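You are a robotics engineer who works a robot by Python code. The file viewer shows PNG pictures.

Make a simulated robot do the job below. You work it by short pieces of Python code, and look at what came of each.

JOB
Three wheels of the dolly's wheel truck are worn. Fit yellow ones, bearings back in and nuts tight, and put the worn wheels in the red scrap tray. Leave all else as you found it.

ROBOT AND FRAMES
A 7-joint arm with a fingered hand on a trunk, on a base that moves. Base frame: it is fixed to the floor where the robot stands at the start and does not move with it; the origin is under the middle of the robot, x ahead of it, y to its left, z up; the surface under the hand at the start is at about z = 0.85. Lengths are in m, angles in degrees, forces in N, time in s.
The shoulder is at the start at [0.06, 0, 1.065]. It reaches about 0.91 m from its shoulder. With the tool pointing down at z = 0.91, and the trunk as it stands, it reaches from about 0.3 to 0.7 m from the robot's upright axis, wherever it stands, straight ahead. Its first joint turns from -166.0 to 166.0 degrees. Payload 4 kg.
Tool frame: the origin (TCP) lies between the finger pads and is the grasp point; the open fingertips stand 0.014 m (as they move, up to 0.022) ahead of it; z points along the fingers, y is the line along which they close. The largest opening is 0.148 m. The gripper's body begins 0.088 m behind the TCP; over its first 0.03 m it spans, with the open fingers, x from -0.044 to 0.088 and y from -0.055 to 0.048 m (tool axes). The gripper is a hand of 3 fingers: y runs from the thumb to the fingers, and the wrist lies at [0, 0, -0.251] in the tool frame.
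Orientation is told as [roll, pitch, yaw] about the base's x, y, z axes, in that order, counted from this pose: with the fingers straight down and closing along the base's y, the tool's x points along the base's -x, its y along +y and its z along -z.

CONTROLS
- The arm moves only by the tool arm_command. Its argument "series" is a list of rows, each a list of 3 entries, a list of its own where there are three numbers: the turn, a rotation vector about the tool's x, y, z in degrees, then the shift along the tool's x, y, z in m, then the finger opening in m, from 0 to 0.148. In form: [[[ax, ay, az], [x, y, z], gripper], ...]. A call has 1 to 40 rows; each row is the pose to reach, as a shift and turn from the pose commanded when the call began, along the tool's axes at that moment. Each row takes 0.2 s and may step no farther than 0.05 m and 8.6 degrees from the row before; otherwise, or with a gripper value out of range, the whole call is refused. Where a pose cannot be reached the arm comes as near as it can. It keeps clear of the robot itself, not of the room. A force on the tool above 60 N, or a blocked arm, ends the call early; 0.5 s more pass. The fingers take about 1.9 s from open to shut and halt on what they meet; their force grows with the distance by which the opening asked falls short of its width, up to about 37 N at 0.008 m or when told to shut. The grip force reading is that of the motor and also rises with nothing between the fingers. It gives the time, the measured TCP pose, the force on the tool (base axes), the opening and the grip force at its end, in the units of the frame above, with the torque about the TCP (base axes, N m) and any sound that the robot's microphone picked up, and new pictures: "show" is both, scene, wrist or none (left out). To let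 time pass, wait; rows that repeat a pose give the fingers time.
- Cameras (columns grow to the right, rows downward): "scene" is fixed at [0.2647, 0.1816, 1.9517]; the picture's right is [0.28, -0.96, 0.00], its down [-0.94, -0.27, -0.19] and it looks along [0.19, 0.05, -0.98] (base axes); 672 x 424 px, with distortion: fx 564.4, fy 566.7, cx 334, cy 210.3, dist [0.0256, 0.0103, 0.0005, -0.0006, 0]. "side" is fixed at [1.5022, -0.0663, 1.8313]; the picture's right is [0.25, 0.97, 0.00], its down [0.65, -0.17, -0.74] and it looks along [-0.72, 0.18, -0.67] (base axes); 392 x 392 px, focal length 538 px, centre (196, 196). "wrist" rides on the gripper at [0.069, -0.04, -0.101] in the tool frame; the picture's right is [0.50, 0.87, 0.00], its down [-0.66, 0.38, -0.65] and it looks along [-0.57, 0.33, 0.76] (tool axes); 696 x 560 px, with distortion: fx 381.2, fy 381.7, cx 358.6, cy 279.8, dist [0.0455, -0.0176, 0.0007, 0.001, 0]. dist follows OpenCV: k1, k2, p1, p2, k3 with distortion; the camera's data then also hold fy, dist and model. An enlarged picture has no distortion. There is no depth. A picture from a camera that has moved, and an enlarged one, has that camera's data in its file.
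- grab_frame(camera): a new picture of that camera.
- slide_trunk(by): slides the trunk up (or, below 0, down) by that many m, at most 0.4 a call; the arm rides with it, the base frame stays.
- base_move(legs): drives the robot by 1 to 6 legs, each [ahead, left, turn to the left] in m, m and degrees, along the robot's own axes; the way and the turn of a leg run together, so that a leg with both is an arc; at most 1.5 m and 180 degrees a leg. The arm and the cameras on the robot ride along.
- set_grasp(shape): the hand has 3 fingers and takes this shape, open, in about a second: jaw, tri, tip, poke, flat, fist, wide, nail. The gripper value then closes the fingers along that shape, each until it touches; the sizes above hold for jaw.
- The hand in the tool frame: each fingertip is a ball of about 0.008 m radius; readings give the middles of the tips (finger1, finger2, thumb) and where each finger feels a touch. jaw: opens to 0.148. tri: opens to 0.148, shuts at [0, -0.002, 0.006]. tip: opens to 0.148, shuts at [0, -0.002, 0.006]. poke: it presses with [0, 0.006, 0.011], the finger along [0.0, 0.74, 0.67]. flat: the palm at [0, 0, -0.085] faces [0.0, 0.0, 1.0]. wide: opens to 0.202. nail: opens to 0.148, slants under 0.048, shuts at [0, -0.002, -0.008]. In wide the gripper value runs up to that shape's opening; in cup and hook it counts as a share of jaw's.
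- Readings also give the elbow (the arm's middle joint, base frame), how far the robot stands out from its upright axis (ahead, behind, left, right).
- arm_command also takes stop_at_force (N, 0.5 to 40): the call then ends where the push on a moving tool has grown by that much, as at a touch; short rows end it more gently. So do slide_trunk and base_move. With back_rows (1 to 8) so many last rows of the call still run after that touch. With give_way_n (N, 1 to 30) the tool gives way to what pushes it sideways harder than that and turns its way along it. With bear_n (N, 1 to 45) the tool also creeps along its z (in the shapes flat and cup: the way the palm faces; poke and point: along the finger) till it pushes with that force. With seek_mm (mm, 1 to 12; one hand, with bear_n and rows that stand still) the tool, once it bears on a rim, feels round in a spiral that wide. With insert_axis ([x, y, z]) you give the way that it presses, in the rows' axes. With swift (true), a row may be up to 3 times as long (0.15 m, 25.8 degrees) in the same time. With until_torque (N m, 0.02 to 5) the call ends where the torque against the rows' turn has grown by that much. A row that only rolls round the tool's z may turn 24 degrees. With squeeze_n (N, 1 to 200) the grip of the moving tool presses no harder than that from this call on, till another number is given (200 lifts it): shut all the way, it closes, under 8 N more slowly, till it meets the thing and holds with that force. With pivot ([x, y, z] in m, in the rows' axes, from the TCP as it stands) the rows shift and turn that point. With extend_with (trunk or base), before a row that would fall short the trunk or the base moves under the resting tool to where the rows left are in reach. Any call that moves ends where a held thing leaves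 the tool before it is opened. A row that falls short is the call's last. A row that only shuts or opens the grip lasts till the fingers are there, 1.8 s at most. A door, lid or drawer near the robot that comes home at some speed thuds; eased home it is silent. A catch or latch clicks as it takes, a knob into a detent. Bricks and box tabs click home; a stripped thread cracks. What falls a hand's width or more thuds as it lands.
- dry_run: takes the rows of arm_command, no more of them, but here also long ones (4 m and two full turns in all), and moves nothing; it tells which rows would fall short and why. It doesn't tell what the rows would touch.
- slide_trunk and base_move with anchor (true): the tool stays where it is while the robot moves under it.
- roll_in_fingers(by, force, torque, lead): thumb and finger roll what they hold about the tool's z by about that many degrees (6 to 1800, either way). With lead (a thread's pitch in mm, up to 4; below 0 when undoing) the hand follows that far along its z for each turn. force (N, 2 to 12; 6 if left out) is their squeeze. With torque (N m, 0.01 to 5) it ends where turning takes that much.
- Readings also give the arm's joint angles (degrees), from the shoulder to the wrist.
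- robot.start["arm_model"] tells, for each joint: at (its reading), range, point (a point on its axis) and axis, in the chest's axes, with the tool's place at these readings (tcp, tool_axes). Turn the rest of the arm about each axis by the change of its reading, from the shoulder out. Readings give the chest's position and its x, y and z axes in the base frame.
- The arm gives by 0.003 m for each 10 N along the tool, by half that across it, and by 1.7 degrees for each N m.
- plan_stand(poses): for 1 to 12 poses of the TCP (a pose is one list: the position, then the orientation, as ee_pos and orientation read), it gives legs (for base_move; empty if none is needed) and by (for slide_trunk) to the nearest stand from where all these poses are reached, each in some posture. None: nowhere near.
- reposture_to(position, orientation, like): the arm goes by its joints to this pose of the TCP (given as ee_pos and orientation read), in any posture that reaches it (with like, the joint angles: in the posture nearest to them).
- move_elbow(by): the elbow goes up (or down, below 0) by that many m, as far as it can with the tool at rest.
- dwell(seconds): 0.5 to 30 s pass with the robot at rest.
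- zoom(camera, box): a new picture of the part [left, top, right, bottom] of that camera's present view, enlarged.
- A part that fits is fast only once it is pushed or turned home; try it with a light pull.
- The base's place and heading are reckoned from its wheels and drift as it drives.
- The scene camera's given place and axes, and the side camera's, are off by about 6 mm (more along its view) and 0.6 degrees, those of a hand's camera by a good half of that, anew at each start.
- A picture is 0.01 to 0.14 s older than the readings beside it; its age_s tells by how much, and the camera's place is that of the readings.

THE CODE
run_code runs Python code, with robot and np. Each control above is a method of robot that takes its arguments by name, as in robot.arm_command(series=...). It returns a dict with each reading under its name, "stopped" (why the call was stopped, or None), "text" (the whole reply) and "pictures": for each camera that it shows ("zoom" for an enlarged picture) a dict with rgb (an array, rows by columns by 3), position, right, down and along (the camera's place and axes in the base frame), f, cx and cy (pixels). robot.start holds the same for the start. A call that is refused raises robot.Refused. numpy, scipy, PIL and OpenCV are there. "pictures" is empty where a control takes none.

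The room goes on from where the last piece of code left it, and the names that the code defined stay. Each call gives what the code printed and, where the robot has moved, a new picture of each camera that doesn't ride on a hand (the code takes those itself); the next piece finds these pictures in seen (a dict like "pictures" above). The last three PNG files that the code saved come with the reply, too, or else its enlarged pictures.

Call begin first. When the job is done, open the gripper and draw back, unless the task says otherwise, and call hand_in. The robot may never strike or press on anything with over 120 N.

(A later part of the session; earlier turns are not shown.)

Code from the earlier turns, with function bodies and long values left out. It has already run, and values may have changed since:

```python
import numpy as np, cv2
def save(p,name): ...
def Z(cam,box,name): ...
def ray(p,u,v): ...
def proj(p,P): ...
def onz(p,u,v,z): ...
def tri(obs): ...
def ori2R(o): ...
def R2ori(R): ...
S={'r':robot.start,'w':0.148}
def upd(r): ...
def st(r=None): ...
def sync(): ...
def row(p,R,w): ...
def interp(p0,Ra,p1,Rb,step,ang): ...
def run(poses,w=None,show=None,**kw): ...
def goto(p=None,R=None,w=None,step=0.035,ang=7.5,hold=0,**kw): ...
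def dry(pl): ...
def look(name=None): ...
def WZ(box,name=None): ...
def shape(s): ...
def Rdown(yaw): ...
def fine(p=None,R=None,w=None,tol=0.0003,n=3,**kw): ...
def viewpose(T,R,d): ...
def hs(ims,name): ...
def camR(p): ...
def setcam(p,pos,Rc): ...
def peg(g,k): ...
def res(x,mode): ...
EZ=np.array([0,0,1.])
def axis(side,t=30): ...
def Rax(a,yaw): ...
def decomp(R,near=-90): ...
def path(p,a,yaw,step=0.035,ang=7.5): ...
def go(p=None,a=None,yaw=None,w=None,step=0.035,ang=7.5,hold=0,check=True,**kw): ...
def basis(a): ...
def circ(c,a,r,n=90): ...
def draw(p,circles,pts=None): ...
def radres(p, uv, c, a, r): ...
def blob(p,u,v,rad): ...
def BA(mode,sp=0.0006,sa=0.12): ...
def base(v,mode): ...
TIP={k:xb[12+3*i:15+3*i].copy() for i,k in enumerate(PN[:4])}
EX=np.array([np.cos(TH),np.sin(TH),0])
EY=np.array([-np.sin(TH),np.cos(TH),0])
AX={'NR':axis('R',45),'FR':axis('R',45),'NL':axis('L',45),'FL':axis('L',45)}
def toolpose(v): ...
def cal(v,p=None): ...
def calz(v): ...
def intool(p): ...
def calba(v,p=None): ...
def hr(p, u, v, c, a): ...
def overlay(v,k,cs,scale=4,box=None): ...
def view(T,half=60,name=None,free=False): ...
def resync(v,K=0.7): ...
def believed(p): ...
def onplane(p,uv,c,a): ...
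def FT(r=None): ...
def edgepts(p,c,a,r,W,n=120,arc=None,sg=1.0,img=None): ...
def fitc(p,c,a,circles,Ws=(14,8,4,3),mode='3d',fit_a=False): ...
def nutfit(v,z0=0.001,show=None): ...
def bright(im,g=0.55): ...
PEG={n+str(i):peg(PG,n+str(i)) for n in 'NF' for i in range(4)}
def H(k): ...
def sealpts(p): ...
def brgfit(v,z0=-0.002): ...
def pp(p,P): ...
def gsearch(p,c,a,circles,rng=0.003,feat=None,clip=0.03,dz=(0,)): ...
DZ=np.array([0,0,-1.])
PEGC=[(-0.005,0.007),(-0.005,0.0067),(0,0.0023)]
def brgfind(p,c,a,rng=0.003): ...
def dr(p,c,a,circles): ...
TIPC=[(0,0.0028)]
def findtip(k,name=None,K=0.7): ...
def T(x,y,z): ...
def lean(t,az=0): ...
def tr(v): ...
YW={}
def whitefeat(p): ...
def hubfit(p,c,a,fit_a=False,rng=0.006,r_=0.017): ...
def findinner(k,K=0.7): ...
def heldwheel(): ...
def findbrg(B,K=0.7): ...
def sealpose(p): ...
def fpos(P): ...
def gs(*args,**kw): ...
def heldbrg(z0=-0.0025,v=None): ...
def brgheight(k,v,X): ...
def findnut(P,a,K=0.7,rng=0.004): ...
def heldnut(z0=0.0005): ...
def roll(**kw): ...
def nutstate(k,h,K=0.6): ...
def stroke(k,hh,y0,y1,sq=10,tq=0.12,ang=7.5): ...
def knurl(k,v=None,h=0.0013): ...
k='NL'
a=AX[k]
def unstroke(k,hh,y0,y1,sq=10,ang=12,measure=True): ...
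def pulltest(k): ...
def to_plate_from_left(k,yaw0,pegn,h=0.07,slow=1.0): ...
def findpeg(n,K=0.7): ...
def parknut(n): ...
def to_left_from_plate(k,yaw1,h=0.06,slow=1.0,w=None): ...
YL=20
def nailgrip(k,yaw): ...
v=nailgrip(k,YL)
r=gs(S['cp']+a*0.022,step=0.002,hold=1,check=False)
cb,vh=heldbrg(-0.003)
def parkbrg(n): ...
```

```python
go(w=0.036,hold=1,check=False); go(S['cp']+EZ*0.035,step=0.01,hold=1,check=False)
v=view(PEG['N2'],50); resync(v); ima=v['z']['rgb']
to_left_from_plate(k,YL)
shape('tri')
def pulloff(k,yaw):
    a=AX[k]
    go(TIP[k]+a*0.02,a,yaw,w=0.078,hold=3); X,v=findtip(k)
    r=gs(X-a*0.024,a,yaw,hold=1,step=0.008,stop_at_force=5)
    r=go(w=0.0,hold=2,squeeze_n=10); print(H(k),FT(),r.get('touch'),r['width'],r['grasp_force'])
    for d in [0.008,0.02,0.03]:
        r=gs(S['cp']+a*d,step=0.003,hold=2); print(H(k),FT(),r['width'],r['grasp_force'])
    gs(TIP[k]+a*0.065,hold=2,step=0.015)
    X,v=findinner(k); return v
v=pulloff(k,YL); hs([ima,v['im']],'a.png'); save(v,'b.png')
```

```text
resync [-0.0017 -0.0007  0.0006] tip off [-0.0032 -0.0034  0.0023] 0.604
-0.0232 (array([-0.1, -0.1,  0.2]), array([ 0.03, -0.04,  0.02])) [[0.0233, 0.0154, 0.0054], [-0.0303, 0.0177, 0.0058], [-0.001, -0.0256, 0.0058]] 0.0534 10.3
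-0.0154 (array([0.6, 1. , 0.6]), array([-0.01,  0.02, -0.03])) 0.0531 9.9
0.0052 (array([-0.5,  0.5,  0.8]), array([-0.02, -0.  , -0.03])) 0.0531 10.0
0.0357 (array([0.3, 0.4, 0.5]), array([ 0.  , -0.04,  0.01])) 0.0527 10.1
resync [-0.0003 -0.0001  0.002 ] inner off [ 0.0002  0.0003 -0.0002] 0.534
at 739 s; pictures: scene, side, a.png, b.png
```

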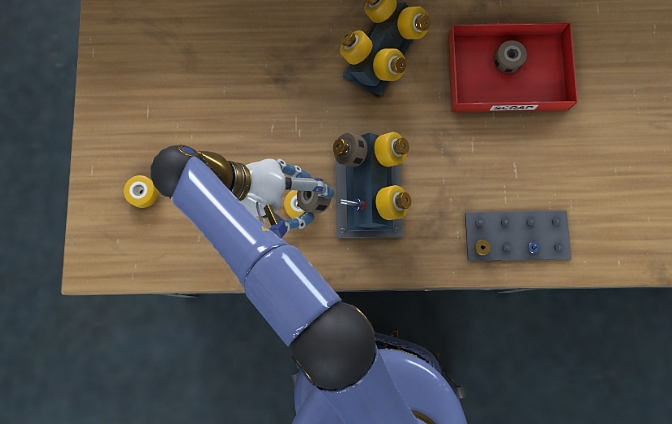

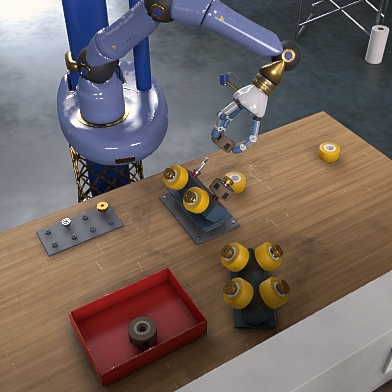

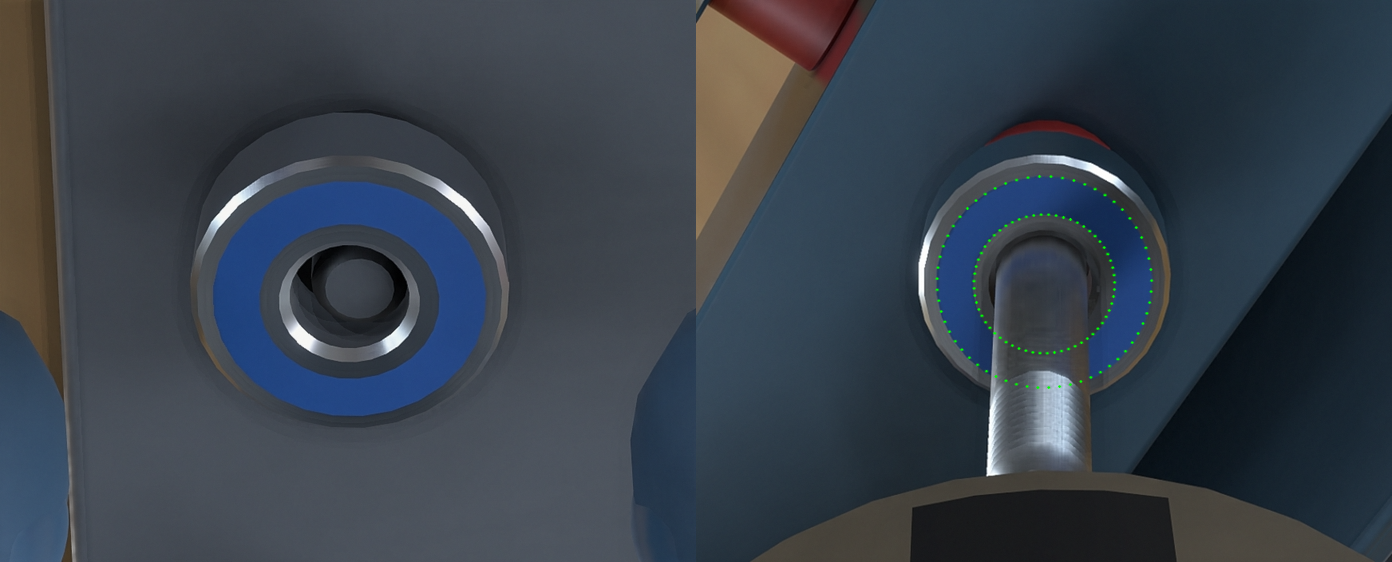

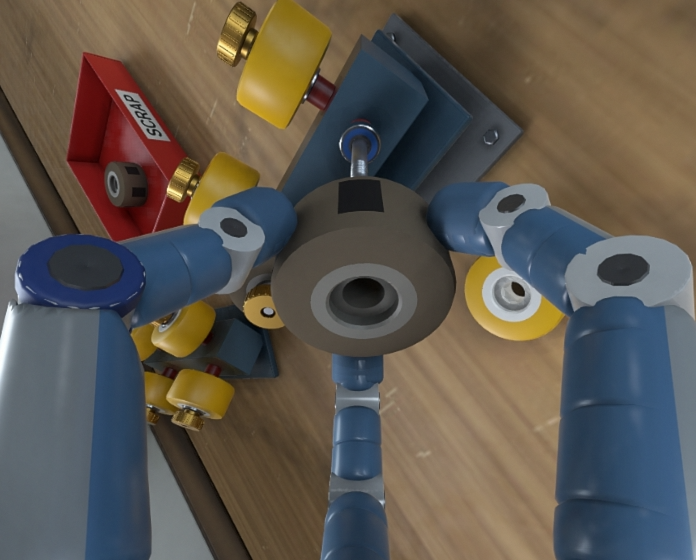

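```python
def findtip(k,name=None,K=0.8,rng=0.002):
    v=view(TIP[k]-AX[k]*0.006,70); e=resync(v,K); z=believed(v['z'])
    c,s_=gsearch(z,TIP[k],AX[k],TIPC,rng=rng,clip=0.1); print('resync',e[0],'tip off',c-TIP[k],s_)
    v['im']=dr(z,c,AX[k],TIPC)
    if name: hs([v['rgb'],v['im']],name)
    return c,v
gs([0.47,0.24,1.08],axis('L',15),-30)
gs([0.55,0.03,1.07],EZ,-90)
aa=lean(28,-6); P=T(0.775,-0.317,0.886)
print(dry([(P+[-0.03,0,0.08],Rax(aa,-150)),(P,Rax(aa,-150))]).split('\nfingertips')[0])
gs([0.70,-0.05,1.02],lean(18,-6),-130)
gs(P+[-0.01,0,0.075],aa,-150,hold=2)
v=look(); resync(v); p=cal(v); im=tr(v)
for u in proj(p,circ(P-EZ*0.033,EZ,0.029,40)): cv2.circle(im,(int(u[0]),int(u[1])),1,(255,255,0),-1)
save({'rgb':im},'a.png')
w1=onz(seen['scene'],512,53,0.885)-[0.017,0,0]; print(w1@EX,w1@EY)
```

```text
every row is in reach
0.8209680139497338 -0.2638596259906245
at 747 s; pictures: scene, side, a.png
```

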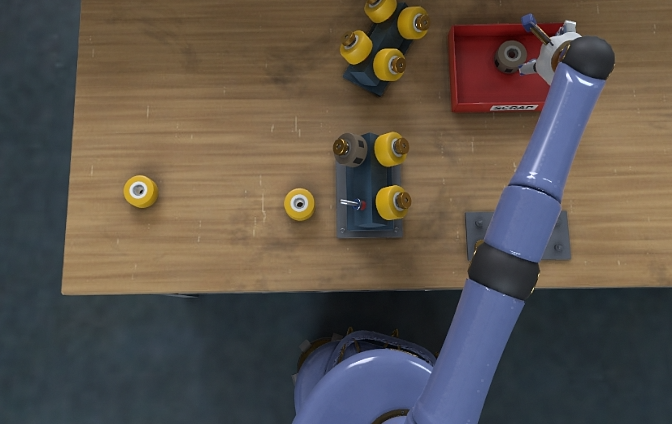

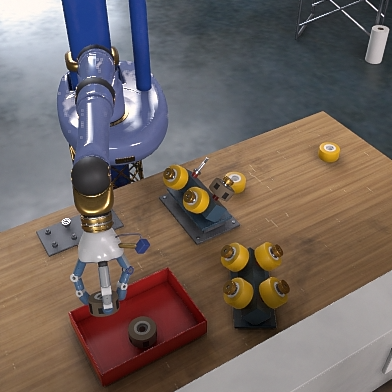

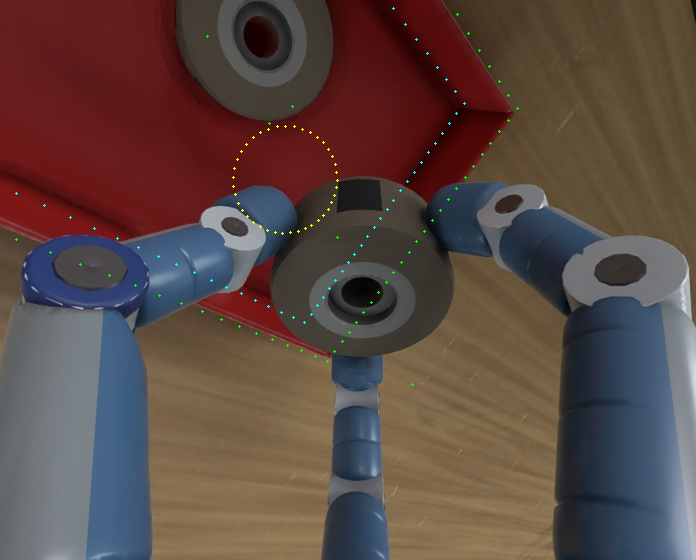

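```python
P=T(0.771,-0.320,0.886)
r=gs(P+[0,0,0.018],aa,-150,step=0.005,stop_at_force=3)
r=go(P-[0,0,0.008],step=0.002,stop_at_force=3); st()
v=look('a.png')
```

```text
STOPPED: stopped in row 11: the force on the tool changed by as much as was asked; the commanded pose now lies on the row's line, as far along as the tool got
t 752.4 pos [0.8317, -0.0844, 0.8898] ori [17.4, 22.4, -146.4] F [0.5, -1.2, -0.1] M [0.02, 0.02, 0.02] w 0.0514 g 9.8 stop stopped in row 11: the force on the tool changed by as much as was asked; the commanded pose now lies on the row's line, as far along as the tool got
at 752 s; pictures: scene, side, a.png
```

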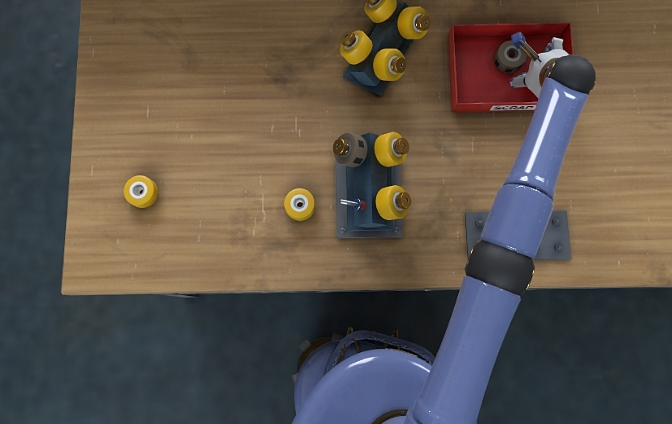

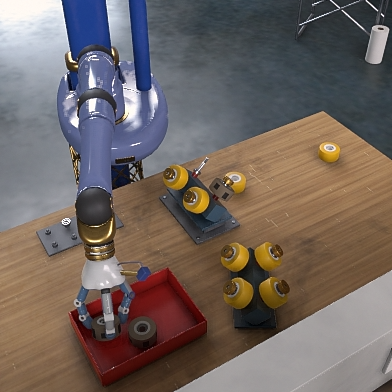

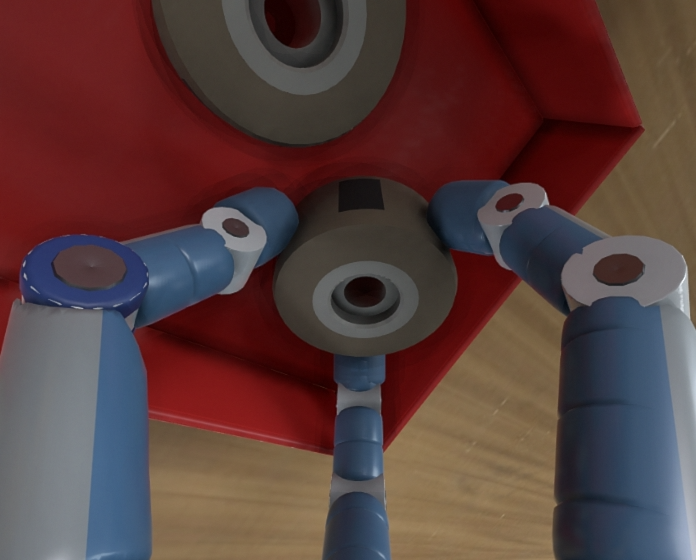

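```python
r=go(w=0.072,hold=2,check=False); print([l for l in r['text'].split('\n') if 'sound' in l])
go(S['cp']+aa*0.02+EZ*0.03,step=0.01,check=False); go(S['cp']+np.array([-0.05,0,0.05]),hold=1); va=look()
go([0.58,0.02,1.07],EZ,-100)
YW['M']=onz(robot.start['pictures']['scene'],299,203,0.882)-[0.017,0,0]; print(YW['M'])
go([0.44,0.31,1.07],EZ,-50,w=0.078)
go(YW['M']+EZ*0.035,EZ,-50,hold=2)
v=view(YW['M']-EZ*0.008,105); print(resync(v)); z=believed(v['z']); h=hubfit(z,YW['M'],EZ,rng=0.01); print(h)
hs([va['rgb'],dr(z,h[0],EZ,[(0,0.017)])],'a.png')
```

```text
[]
[0.4458 0.3095 0.882 ]
(array([-0.0011,  0.0002, -0.0008]), array([-0.0235,  0.1305,  0.0592]))
(array([0.4472, 0.3091, 0.882 ]), array([0.4463, 0.3095, 0.8836]), array([0., 0., 1.]), 0.003, 0.683)
at 763 s; pictures: scene, side, a.png
```

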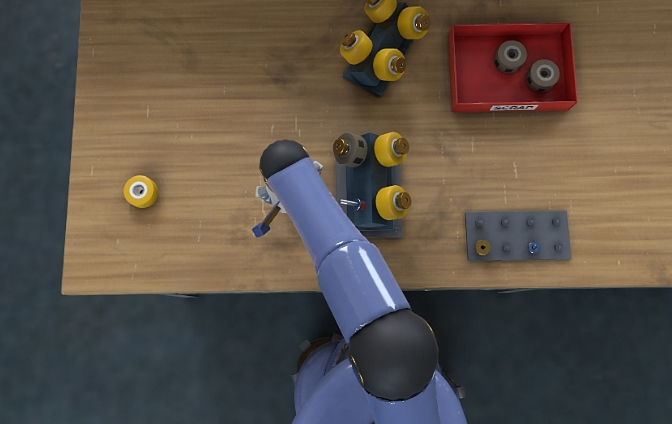

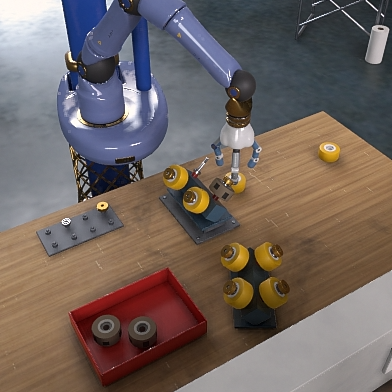

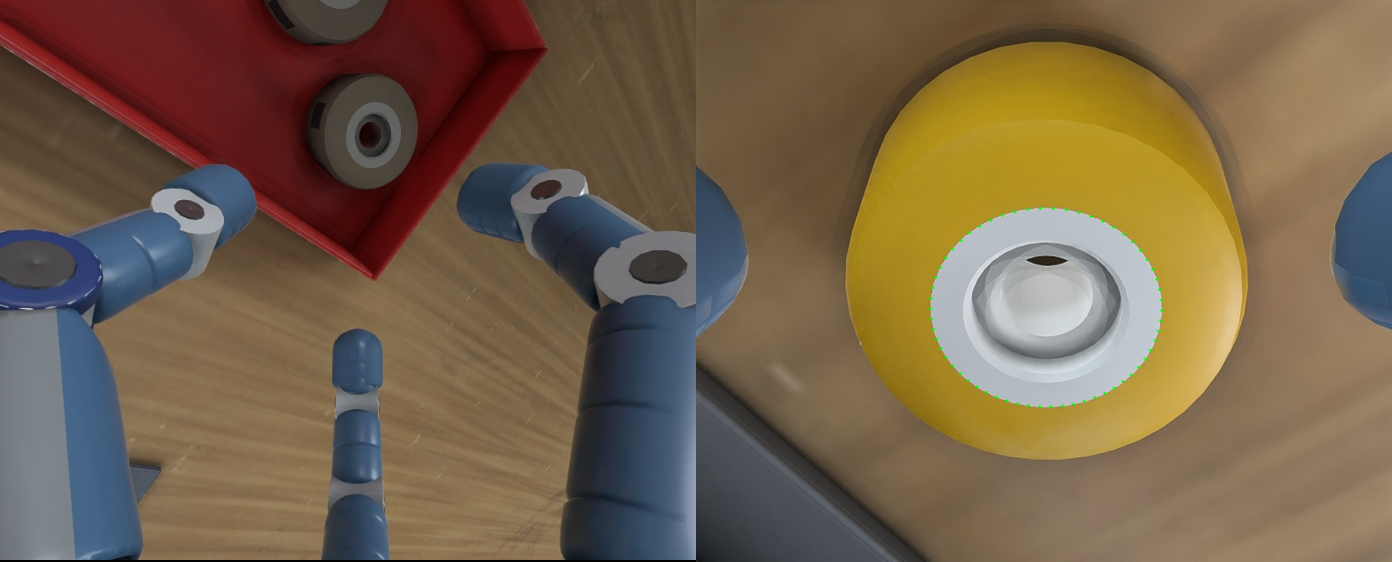

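```python
def pickwheel(X,yaw):
    go(X+EZ*0.012,EZ,yaw,w=0.075,hold=1)
    gs(X-EZ*0.010,hold=1,step=0.004,stop_at_force=4)
    r=go(w=0.0,hold=2,squeeze_n=12); print(FT(),r.get('touch'),r['width'],r['grasp_force'])
    gs(S['cp']+EZ*0.04,step=0.012)
pickwheel(h[0],-50)
gs([0.44,0.325,1.04],EZ,-30)
gs(TIP[k]+a*0.09,a,YL)
gs(TIP[k]+a*0.065,a,YL,hold=2)
X,v=findinner(k,0.8); hc,ha,vh=heldwheel(); hs([v['im'],vh['im']],'a.png')
def wheelon1(k,X,hc,ha,yaw):
    a=AX[k]; X=0.5*(X+TIP[k]); tgt=X-S['cR']@np.array([hc[0]-ha[0]*0.02,hc[1]-ha[1]*0.02,0])
    gs(tgt+a*0.028,a,yaw,hold=1,step=0.02)
    r=gs(tgt-a*0.014,step=0.004,hold=1,stop_at_force=4); print(H(k),FT())
    hc,ha,vh=heldwheel(); print(resync(vh,0.6)); p=intool(vh['z']); zt=(S['cp']-TIP[k])@a
    ct,s_=gsearch(p,[hc[0],hc[1],zt],DZ,TIPC,rng=0.0035,clip=0.1); d=ct-(hc-ha*0.032); d[2]=0; print('tip in tool',ct*1000,s_,'shift',d*1000)
    hs([vh['rgb'],draw(p,[(hc,ha,0.017),(ct,DZ,0.0028)])],'b.png'); return d
d=wheelon1(k,X,hc,ha,YL)
```

```text
(array([-0. , -0.2,  0. ]), array([-0.02,  0.04, -0.  ])) [[0.0254, 0.0149, 0.0065], [-0.026, 0.015, 0.0062], [0.0006, -0.0286, 0.0053]] 0.0535 12.2
resync [0.0007 0.0008 0.0011] inner off [ 0.0013 -0.0003  0.0007] 0.508
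held [ -0.2113  -0.0248 -10.3527] [ 0.0051 -0.0106 -0.9999] (0.002, 0.707)
-0.0127 (array([0.1, 0.7, 0.7]), array([-0.01, -0.02,  0.02]))
held [  0.0333  -0.1018 -10.4069] [ 0.0072 -0.0125 -0.9999] (0.002, 0.667)
(array([-0.0005, -0.0011,  0.0009]), array([-0.0166, -0.1308, -0.2063]))
tip in tool [ -0.2479   1.0154 -14.0023] 0.641 shift [-0.0501  0.7159  0.    ]
at 776 s; pictures: scene, side, a.png, b.png
```

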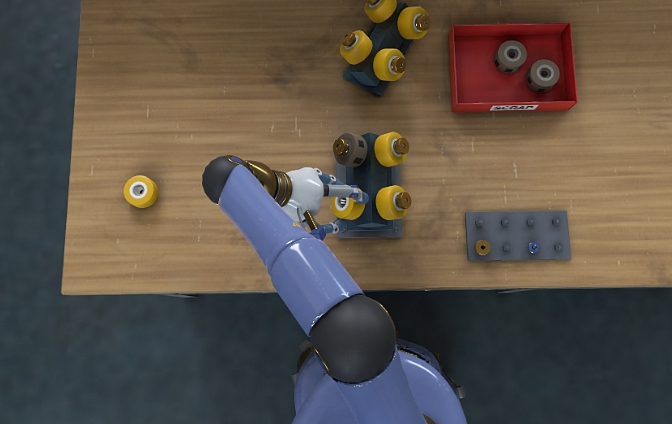

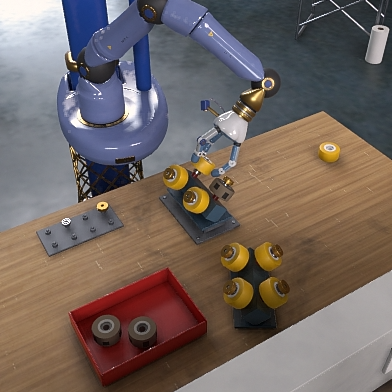

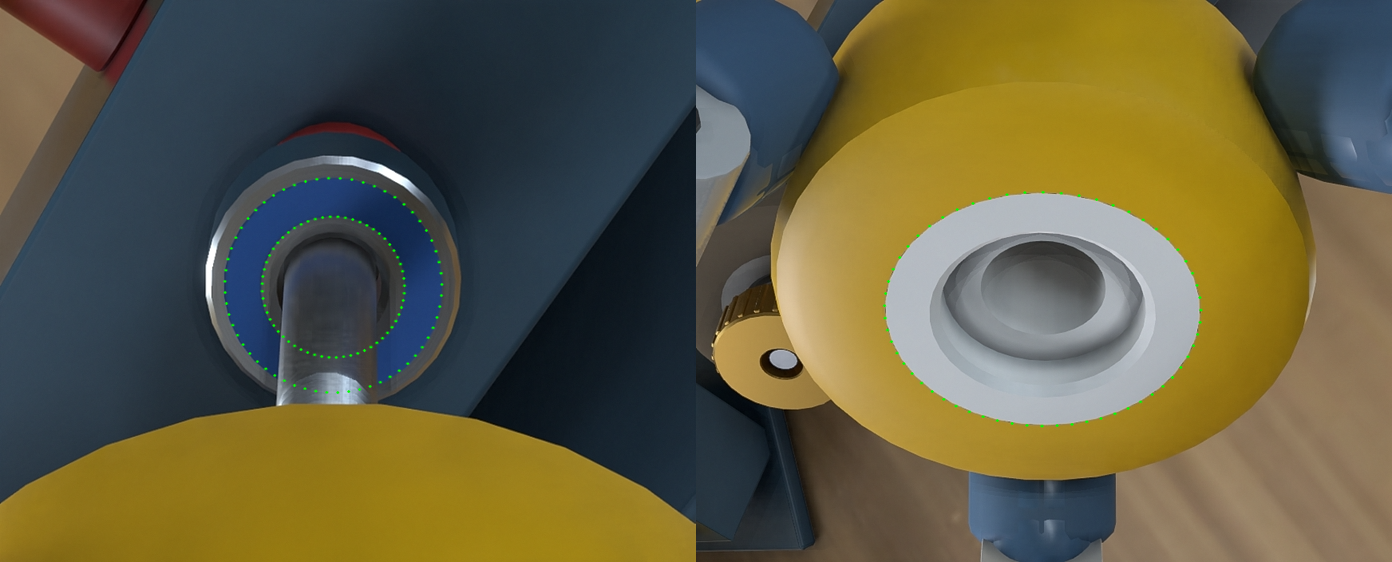

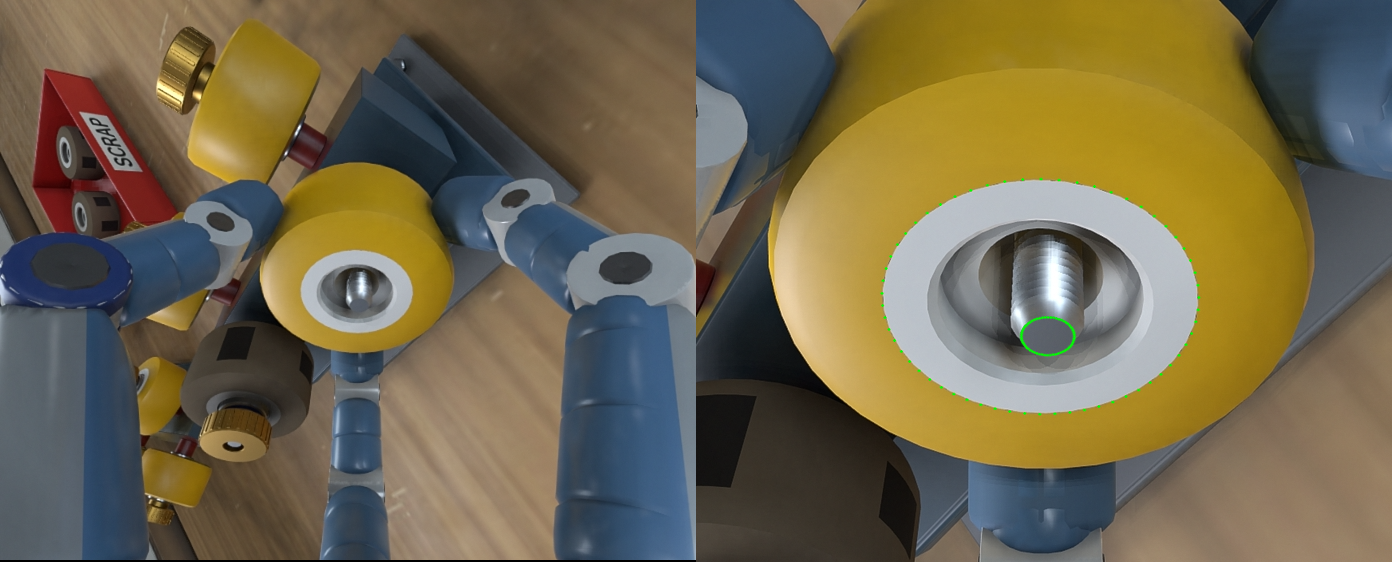

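```python
def wheelon2(k,d,yaw):
    a=AX[k]
    go(S['cp']+S['cR']@d,hold=2); print(H(k),FT())
    r=go(S['cp']-a*0.015,step=0.0012,stop_at_force=5); print(H(k),FT())
    r=go(hold=6,bear_n=5); print(H(k),FT(),[l for l in r['text'].split('\n') if 'sound' in l])
    hc,ha,vh=heldwheel(); zt=(toolpose(vh)[0]-TIP[k])@a; print('hub below tip',(hc[2]-zt)*1000)
    assert hc[2]-zt>0.0128
    go(S['cp']+a*0.0005,w=0.075,hold=3,check=False)
    go(TIP[k]+a*0.025,a,yaw,step=0.012,hold=2,check=False)
    X,v=findtip(k); z=believed(v['z']); print('hub off',hubfit(z,X-a*0.0146,a)[0]-(X-a*0.0146)); return v
v=wheelon2(k,d,YL); ima=v['im']
to_plate_from_left(k,YL,'N2')
shape('tip')
def tipbrg(n):
    B=PEG[n]+EZ*0.0025
    go(B+EZ*0.02,EZ,-100,w=0.036,hold=4); c,v=findbrg(B)
    go(c+EZ*0.009,hold=2,step=0.006); c,v=findbrg(B,0.5)
    go(c+EZ*0.0025,step=0.004,hold=2); st()
    r=go(w=0.0,hold=3,squeeze_n=5); print(FT(),r['fingertips'],r.get('touch'),r['width'],r['grasp_force'])
    cb,vh=heldbrg(0.0025); return vh
vh=tipbrg('N2'); hs([ima,vh['im']],'a.png')
```

```text
-0.0142 (array([-0.2,  0.8,  0.9]), array([-0.06,  0.04, -0.02]))
STOPPED: stopped in row 13: the force on the tool changed by as much as was asked; the commanded pose now lies on the row's line, as far along as the tool got
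-0.0258 (array([-0.5, -1.6, -1.9]), array([ 0.06,  0.  , -0.03]))
-0.0262 (array([-0.1, -1.4, -3.5]), array([ 0.03,  0.02, -0.01])) []
held [  0.0847  -0.2172 -11.0295] [ 0.009  -0.0038 -1.    ] (0.003, 0.465)
hub below tip 15.240268705283093
resync [ 0.0009  0.0001 -0.0018] tip off [ 0.0005 -0.0001  0.0003] 0.683
hub off [-0.0003  0.0007 -0.0008]
resync [ 0.0002 -0.001   0.0002] brg off [-0.0012  0.0013  0.    ] 0.649 3d [-0.0012  0.0013 -0.0001]
resync [ 0.001  -0.0006 -0.0004] brg off [-0.0011  0.0011  0.    ] 0.648 3d [-0.0011  0.0012  0.0001]
t 798.2 pos [0.4888, -0.148, 0.8732] ori [-0.1, -0.1, -99.9] F [-0.7, -0.3, -0.6] M [-0.02, 0.01, 0.0] w 0.0369 g 0.0 stop None
(array([-0.5,  0.1, -0.2]), array([-0.02, -0.02,  0.  ])) [[0.014, 0.0073, 0.0055], [-0.0163, 0.009, 0.0062], [0.0003, -0.0167, 0.0058]] [[0.0084, 0.0064, 0.0061], [-0.0104, 0.0059, 0.0063], [0.001, -0.0113, 0.0051]] 0.0194 3.6
held brg [-0.9815  0.1402  2.5   ] 0.581 3d [ 0.0673 -0.4803  1.0579] [-0.0193 -0.0072 -0.9998] 0.033098858752063885
at 800 s; pictures: scene, side, a.png
```

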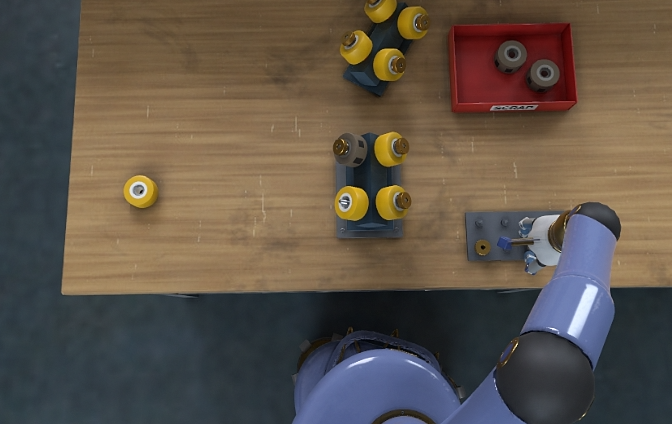

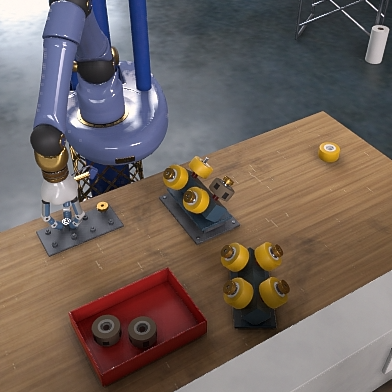

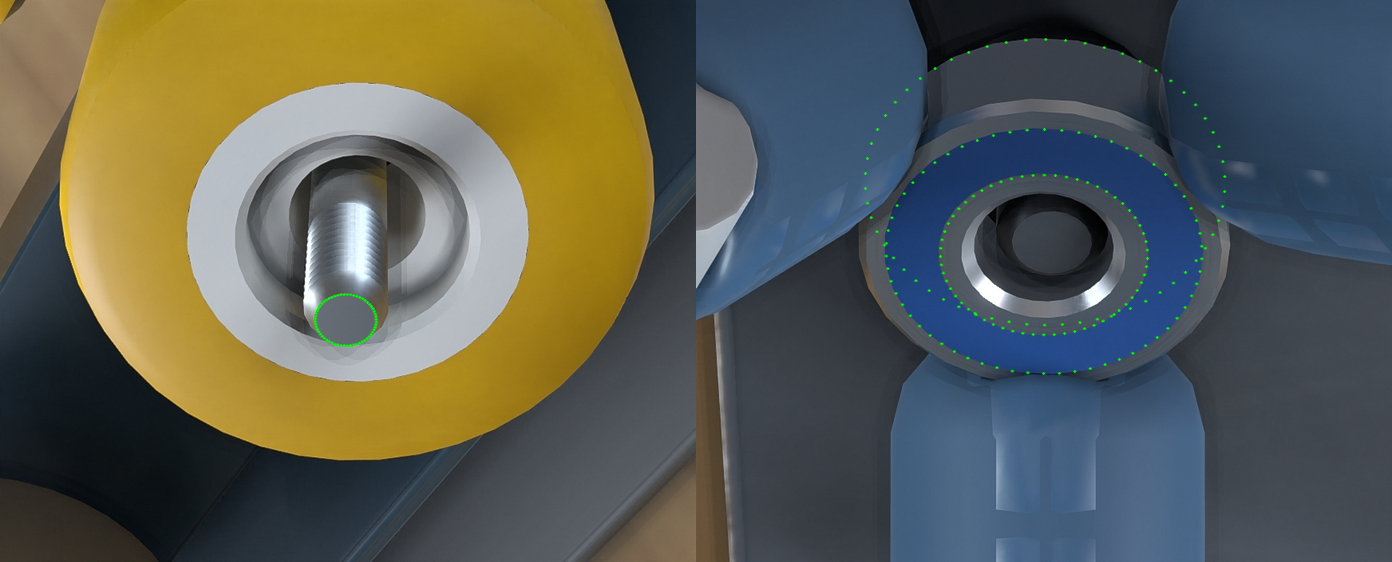

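```python
r=gs(S['cp']+EZ*0.003,step=0.001,hold=2); print(FT(),r.get('touch'),r['width'],r['grasp_force'])
cb,vh=heldbrg(0.0018); ima=vh['im']
r=gs(S['cp']+EZ*0.012,step=0.002,hold=2); print(FT(),r.get('touch'),r['width'],r['grasp_force'])
cb,vh=heldbrg(0.0018); hs([ima,vh['im']],'a.png')
```

```text
(array([-0.2,  0.5,  0.1]), array([ 0.02, -0.  , -0.03])) [[0.0091, 0.006, 0.0059], [-0.0101, 0.0062, 0.0058], [-0.0001, -0.0106, 0.0054]] 0.0194 3.2
held brg [-0.4177 -0.2342  1.8   ] 0.638 3d [ 0.081  -0.5366  1.1087] [-0.0227 -0.0049 -0.9997] 0.03249284009845636
(array([ 0.3, -0.2, -0.1]), array([-0.02,  0.  , -0.01])) [[0.0095, 0.0057, 0.0059], [-0.0102, 0.0065, 0.0055], [0.0, -0.0114, 0.0064]] 0.0194 3.3
held brg [-0.3773 -0.2738  1.8   ] 0.623 3d [ 0.1599 -0.5953  1.0449] [-0.023  -0.0037 -0.9997] 0.03251033437869002
at 803 s; pictures: scene, side, a.png
```

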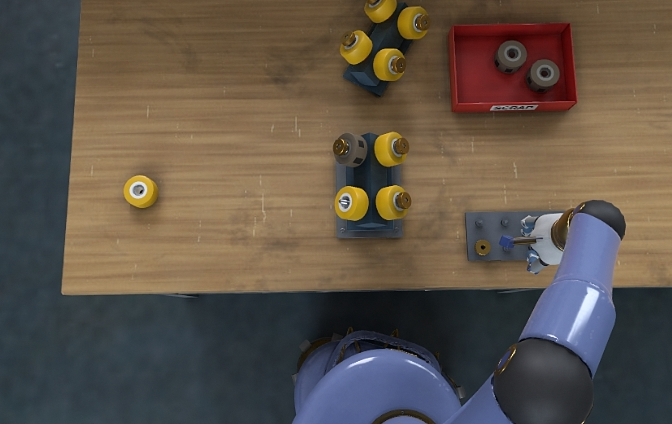

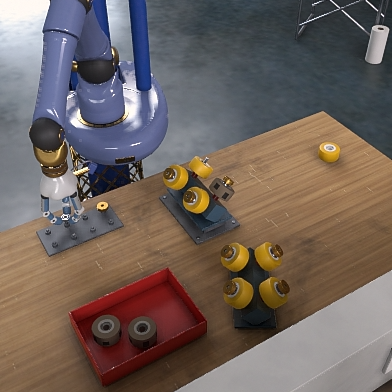

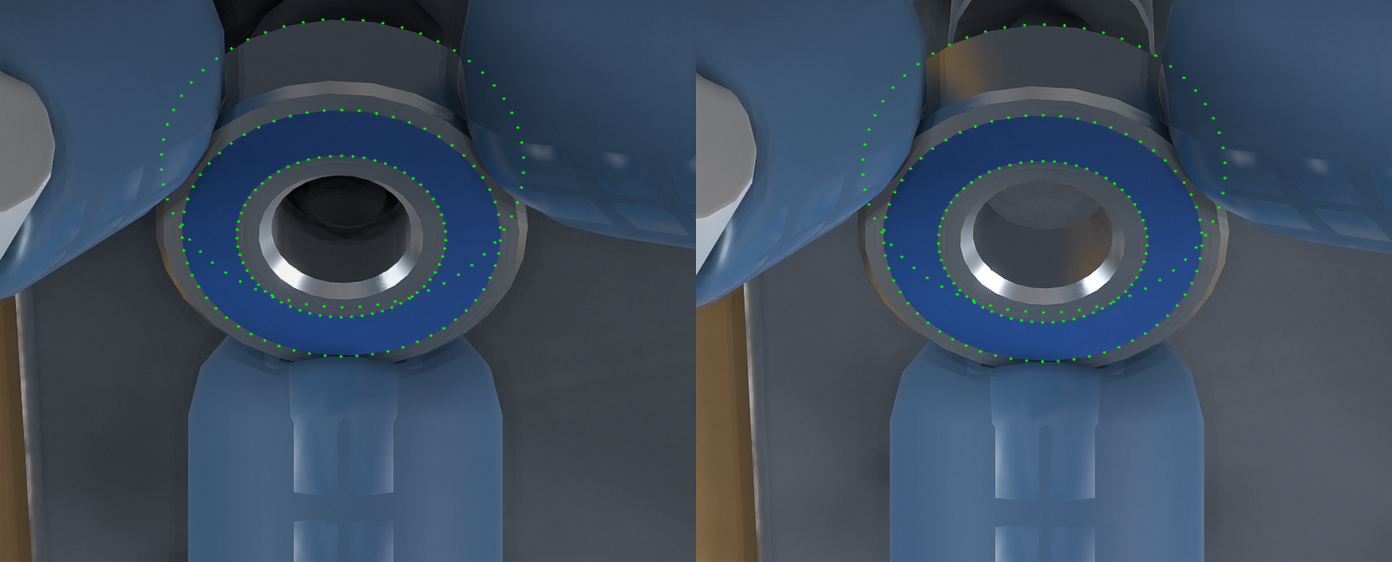

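```python
gs(S['cp']+EZ*0.04,step=0.012)
to_left_from_plate(k,YL,slow=0.7)
def brgon(k,yaw):
    a=AX[k]
    r=gs(TIP[k]+a*0.036,a,yaw,step=0.012,hold=2); print(r.get('touch'),r['width'])
    X,v=findtip(k); cb,vh=heldbrg(0.0018)
    hs([v['im'],vh['im']],'a.png')
    assert np.linalg.norm(X-TIP[k])<0.0019
    tgt=X-S['cR']@np.array([cb[0],cb[1],0])
    gs(tgt+a*0.014,a,yaw,step=0.008,hold=1)
    r=go(tgt-a*0.001,step=0.001,stop_at_force=2.5); print(H(k),FT(),r.get('touch'),r['width'])
    v=view(S['cp'],60); hs([v['rgb'],v['z']['rgb']],'b.png')
brgon(k,YL)
```

```text
[[0.0089, 0.0054, 0.0056], [-0.0098, 0.0056, 0.0062], [0.0006, -0.0109, 0.0061]] 0.0189
resync [-0.001   0.0014 -0.0006] tip off [-0.0002 -0.0004  0.0004] 0.611
held brg [ 0.2931 -0.3071  1.8   ] 0.64 3d [ 0.6998 -0.5214  1.2348] [-0.0123  0.0112 -0.9999] 0.033149476722950724
-0.0 (array([ 0.3,  0.2, -0.1]), array([0.02, 0.03, 0.04])) [[0.0089, 0.0055, 0.0062], [-0.0104, 0.0063, 0.0054], [0.0015, -0.0104, 0.0065]] 0.0192
at 819 s; pictures: scene, side, a.png, b.png
```

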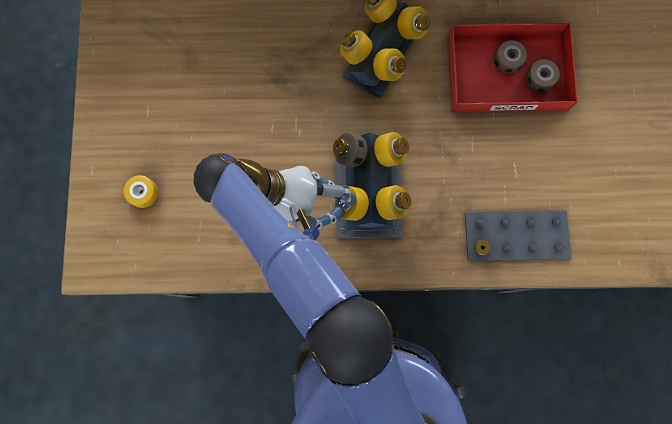

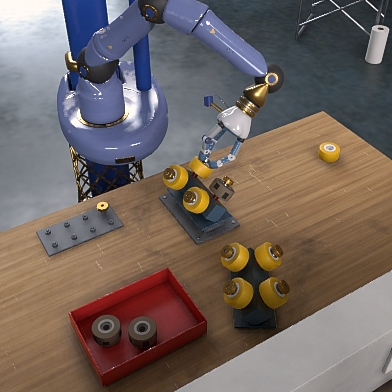

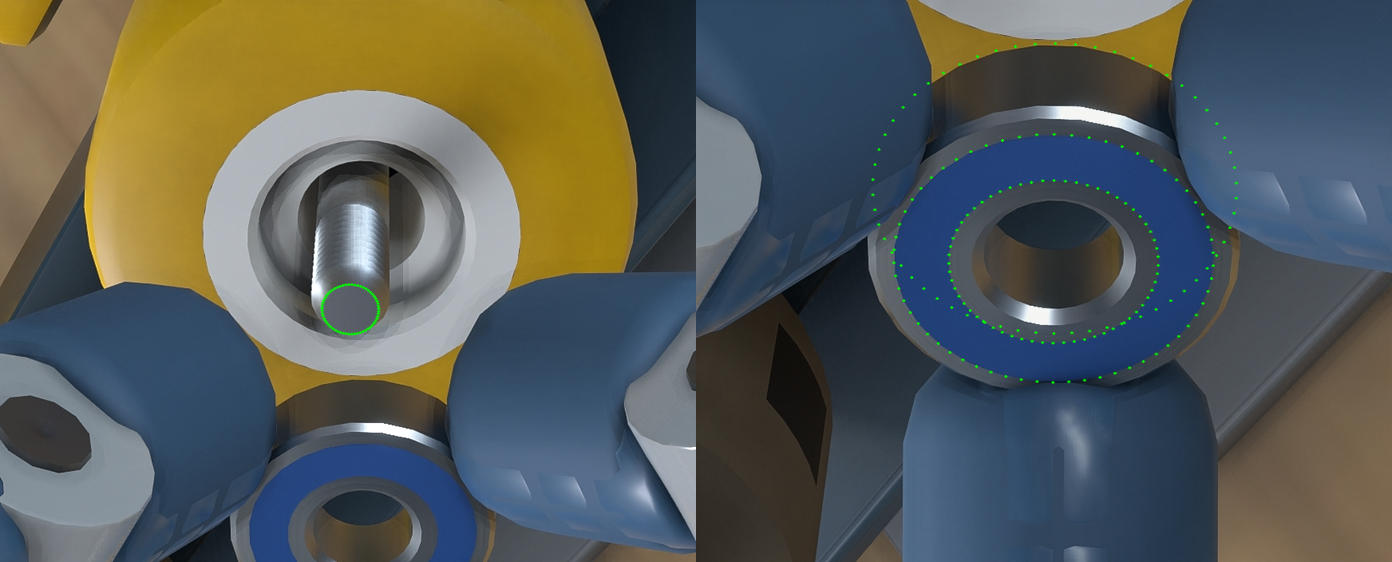

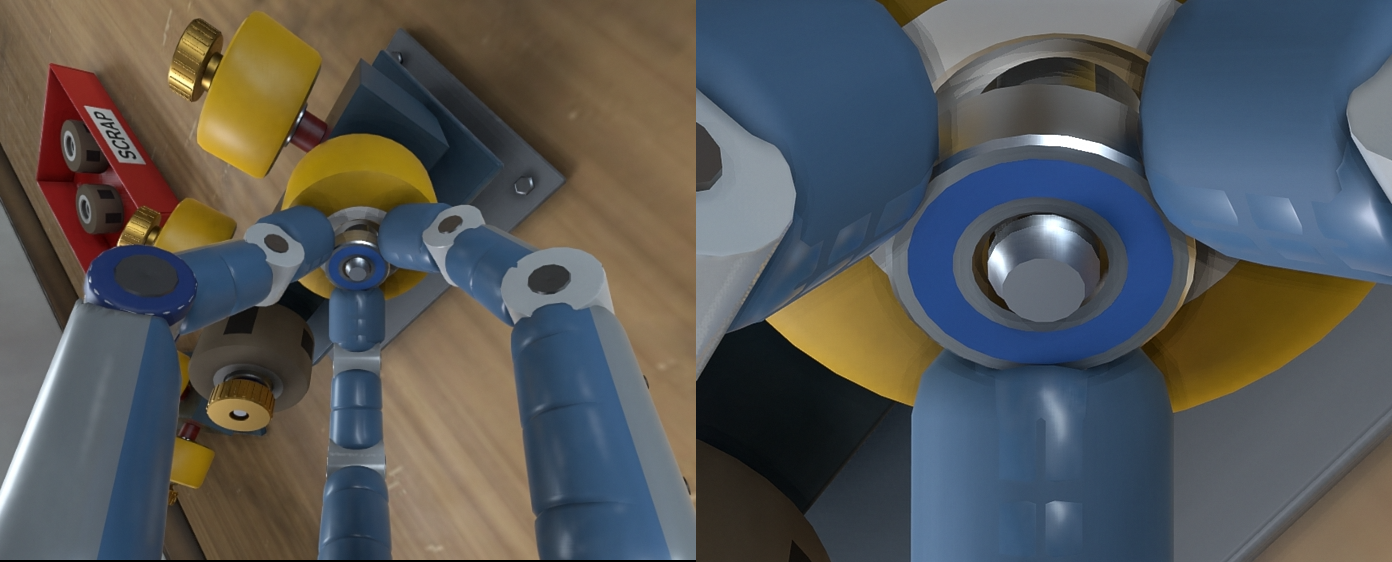

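```python
def presshome(k,yaw):
    a=AX[k]
    go(w=0.036,hold=2,check=False)
    go(TIP[k]+a*0.025,a,yaw,step=0.008,hold=2)
    X,v=findtip(k); ima=v['im']
    shape('nail')
    go(X+a*0.012,w=0.010,hold=7,step=0.008)
    X,v=findtip(k,K=0.5,rng=0.0015) if False else (X,v)
    gs(X+a*0.002,step=0.004,hold=1)
    r=go(X-a*0.011,step=0.0012,stop_at_force=4); print(H(k),FT())
    r=go(hold=10,bear_n=8); print(H(k),FT(),r.get('touch'),r['width'],[l for l in r['text'].split('\n') if 'sound' in l])
    go(S['cp']+a*0.008,step=0.004,check=False); go(w=0.04,hold=1,check=False)
    go(TIP[k]+a*0.02,a,yaw,step=0.01,hold=2,check=False)
    X,v=findtip(k); brgheight(k,v,X); hs([ima,v['im']],'a.png')
presshome(k,YL)
```

```text
resync [0.0009 0.0012 0.    ] tip off [0.0006 0.0002 0.    ] 0.779
-0.0114 (array([-0.3,  0.2, -1.1]), array([ 0.01, -0.01, -0.02]))
-0.0146 (array([-0.5,  0.2, -6.9]), array([-0.01,  0.01, -0.01])) [[0.0073, 0.0038, -0.0008], [-0.0082, 0.0029, -0.0008], [0.0001, -0.0082, -0.0008]] 0.0109 []
resync [ 0.0006 -0.0028 -0.0017] tip off [ 0.0008 -0.0005  0.0007] 0.707
bearing top at -12.83 mm (if coaxial) 0.576
at 834 s; pictures: scene, side, a.png
```

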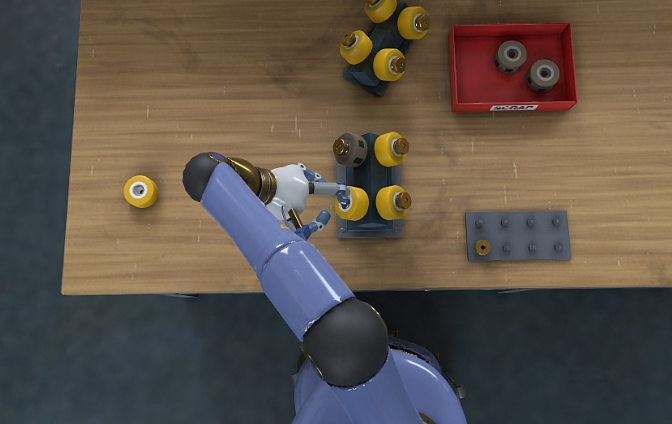

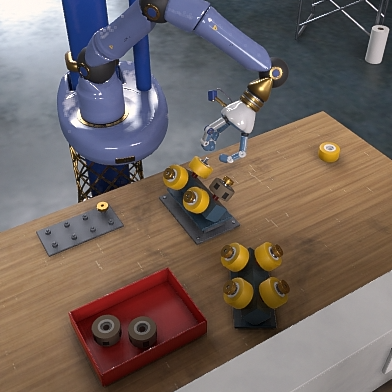

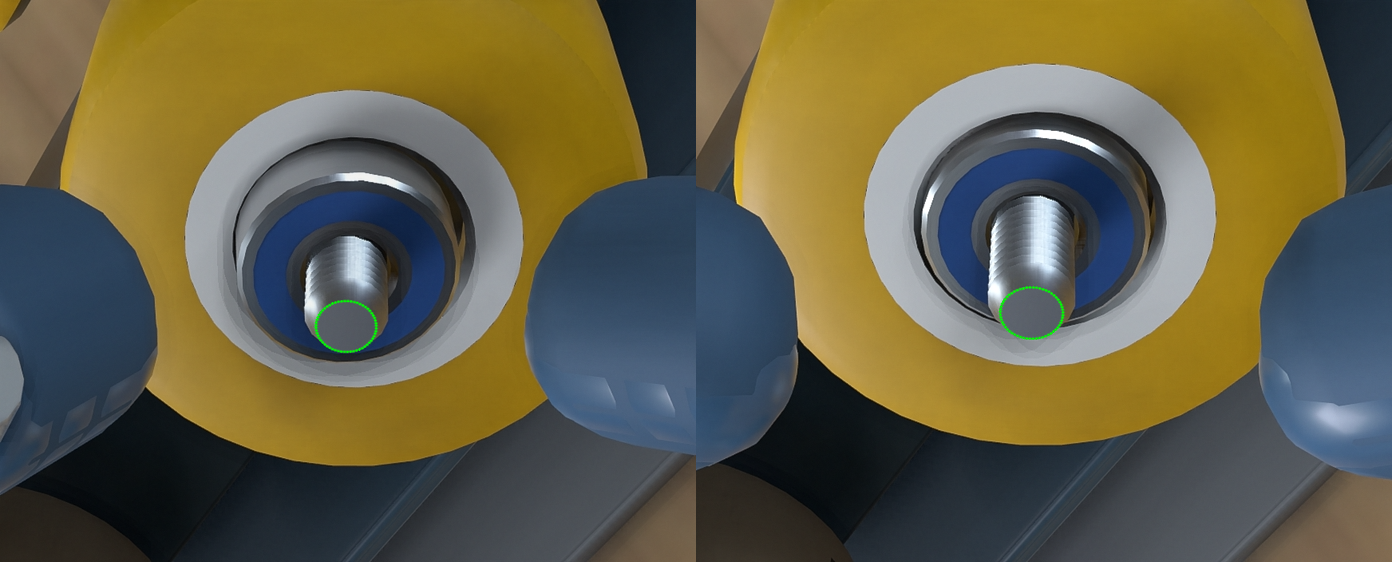

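```python
def picknut(n):
    N=np.array([*PEG[n][:2],0.8786])
    go(N+EZ*0.018,EZ,-100,w=0.045,hold=4)
    c,v=findnut(N,EZ,0.8); go(c+EZ*0.009,hold=2,step=0.005); c,v=findnut(N,EZ,0.5)
    go(c+EZ*0.0005,EZ,-100,step=0.005,hold=2); st()
    r=go(w=0.0,hold=3,squeeze_n=8); print(FT(),r.get('touch'),r['width'],r['grasp_force'])
    r=gs(S['cp']+EZ*0.02,step=0.002,hold=1); print(FT(),r.get('touch'),r['width'],r['grasp_force'])
    cn,vh=heldnut(); assert r['width']>0.022 and np.linalg.norm(cn[:2])<0.0025
def nuton(k,yaw):
    a=AX[k]
    gs(TIP[k]+a*0.045,a,yaw,hold=2)
    X,v=findtip(k); cn,vh=heldnut(0.0008); print(S['r'].get('touch'))
    tgt=X-S['cR']@np.array([cn[0],cn[1],0])
    hs([v['im'],vh['im']],'a.png'); assert np.linalg.norm(X-TIP[k])<0.0019
    gs(tgt+a*0.02,a,yaw,step=0.012,hold=1)
    r=go(tgt+a*0.002,step=0.001,stop_at_force=3); print(H(k),FT(),r.get('touch'),r['width'])
    v=view(S['cp'],62); hs([v['rgb'],v['z']['rgb']],'b.png')
to_plate_from_left(k,YL,'N0'); shape('tip'); picknut('N0')
gs(S['cp']+EZ*0.03)
to_left_from_plate(k,60); nuton(k,60)
```

```text
resync [ 0.0026  0.001  -0.0004] nut off [-0.0002  0.0007  0.    ] 0.843
resync [-0.     -0.0012 -0.002 ] nut off [0.0003 0.0012 0.    ] 0.792
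t 846.3 pos [0.4598, -0.0518, 0.8796] ori [0.1, -0.2, -99.9] F [-0.5, 0.3, 0.9] M [-0.01, -0.03, 0.0] w 0.0453 g 0.1 stop None
(array([ 0.1,  0. , -0.4]), array([-0.  ,  0.04, -0.02])) [[0.0119, 0.0066, 0.0049], [-0.0127, 0.0067, 0.0061], [-0.0013, -0.0144, 0.0049]] 0.0258 8.1
(array([0.1, 1.1, 1.2]), array([ 0.02,  0.02, -0.  ])) [[0.0126, 0.0071, 0.0045], [-0.0145, 0.0055, 0.0059], [-0.0007, -0.0141, 0.0048]] 0.0263 8.2
held nut [-0.3693 -0.0737  0.5   ] 0.808
resync [-0.003  -0.0007  0.0015] tip off [0.0014 0.0002 0.0002] 0.89
held nut [-0.3746  0.4563  0.8   ] 0.866
[[0.0122, 0.0076, 0.0052], [-0.0131, 0.0073, 0.0055], [-0.0007, -0.0142, 0.0052]]
STOPPED: stopped in row 11: the force on the tool changed by as much as was asked; the commanded pose now lies on the row's line, as far along as the tool got
0.0118 (array([-0.6,  1.9,  0.9]), array([-0.01,  0.02,  0.01])) [[0.0119, 0.0068, 0.0046], [-0.013, 0.0068, 0.0054], [-0.0014, -0.0146, 0.0044]] 0.0266
at 864 s; pictures: scene, side, a.png, b.png
```

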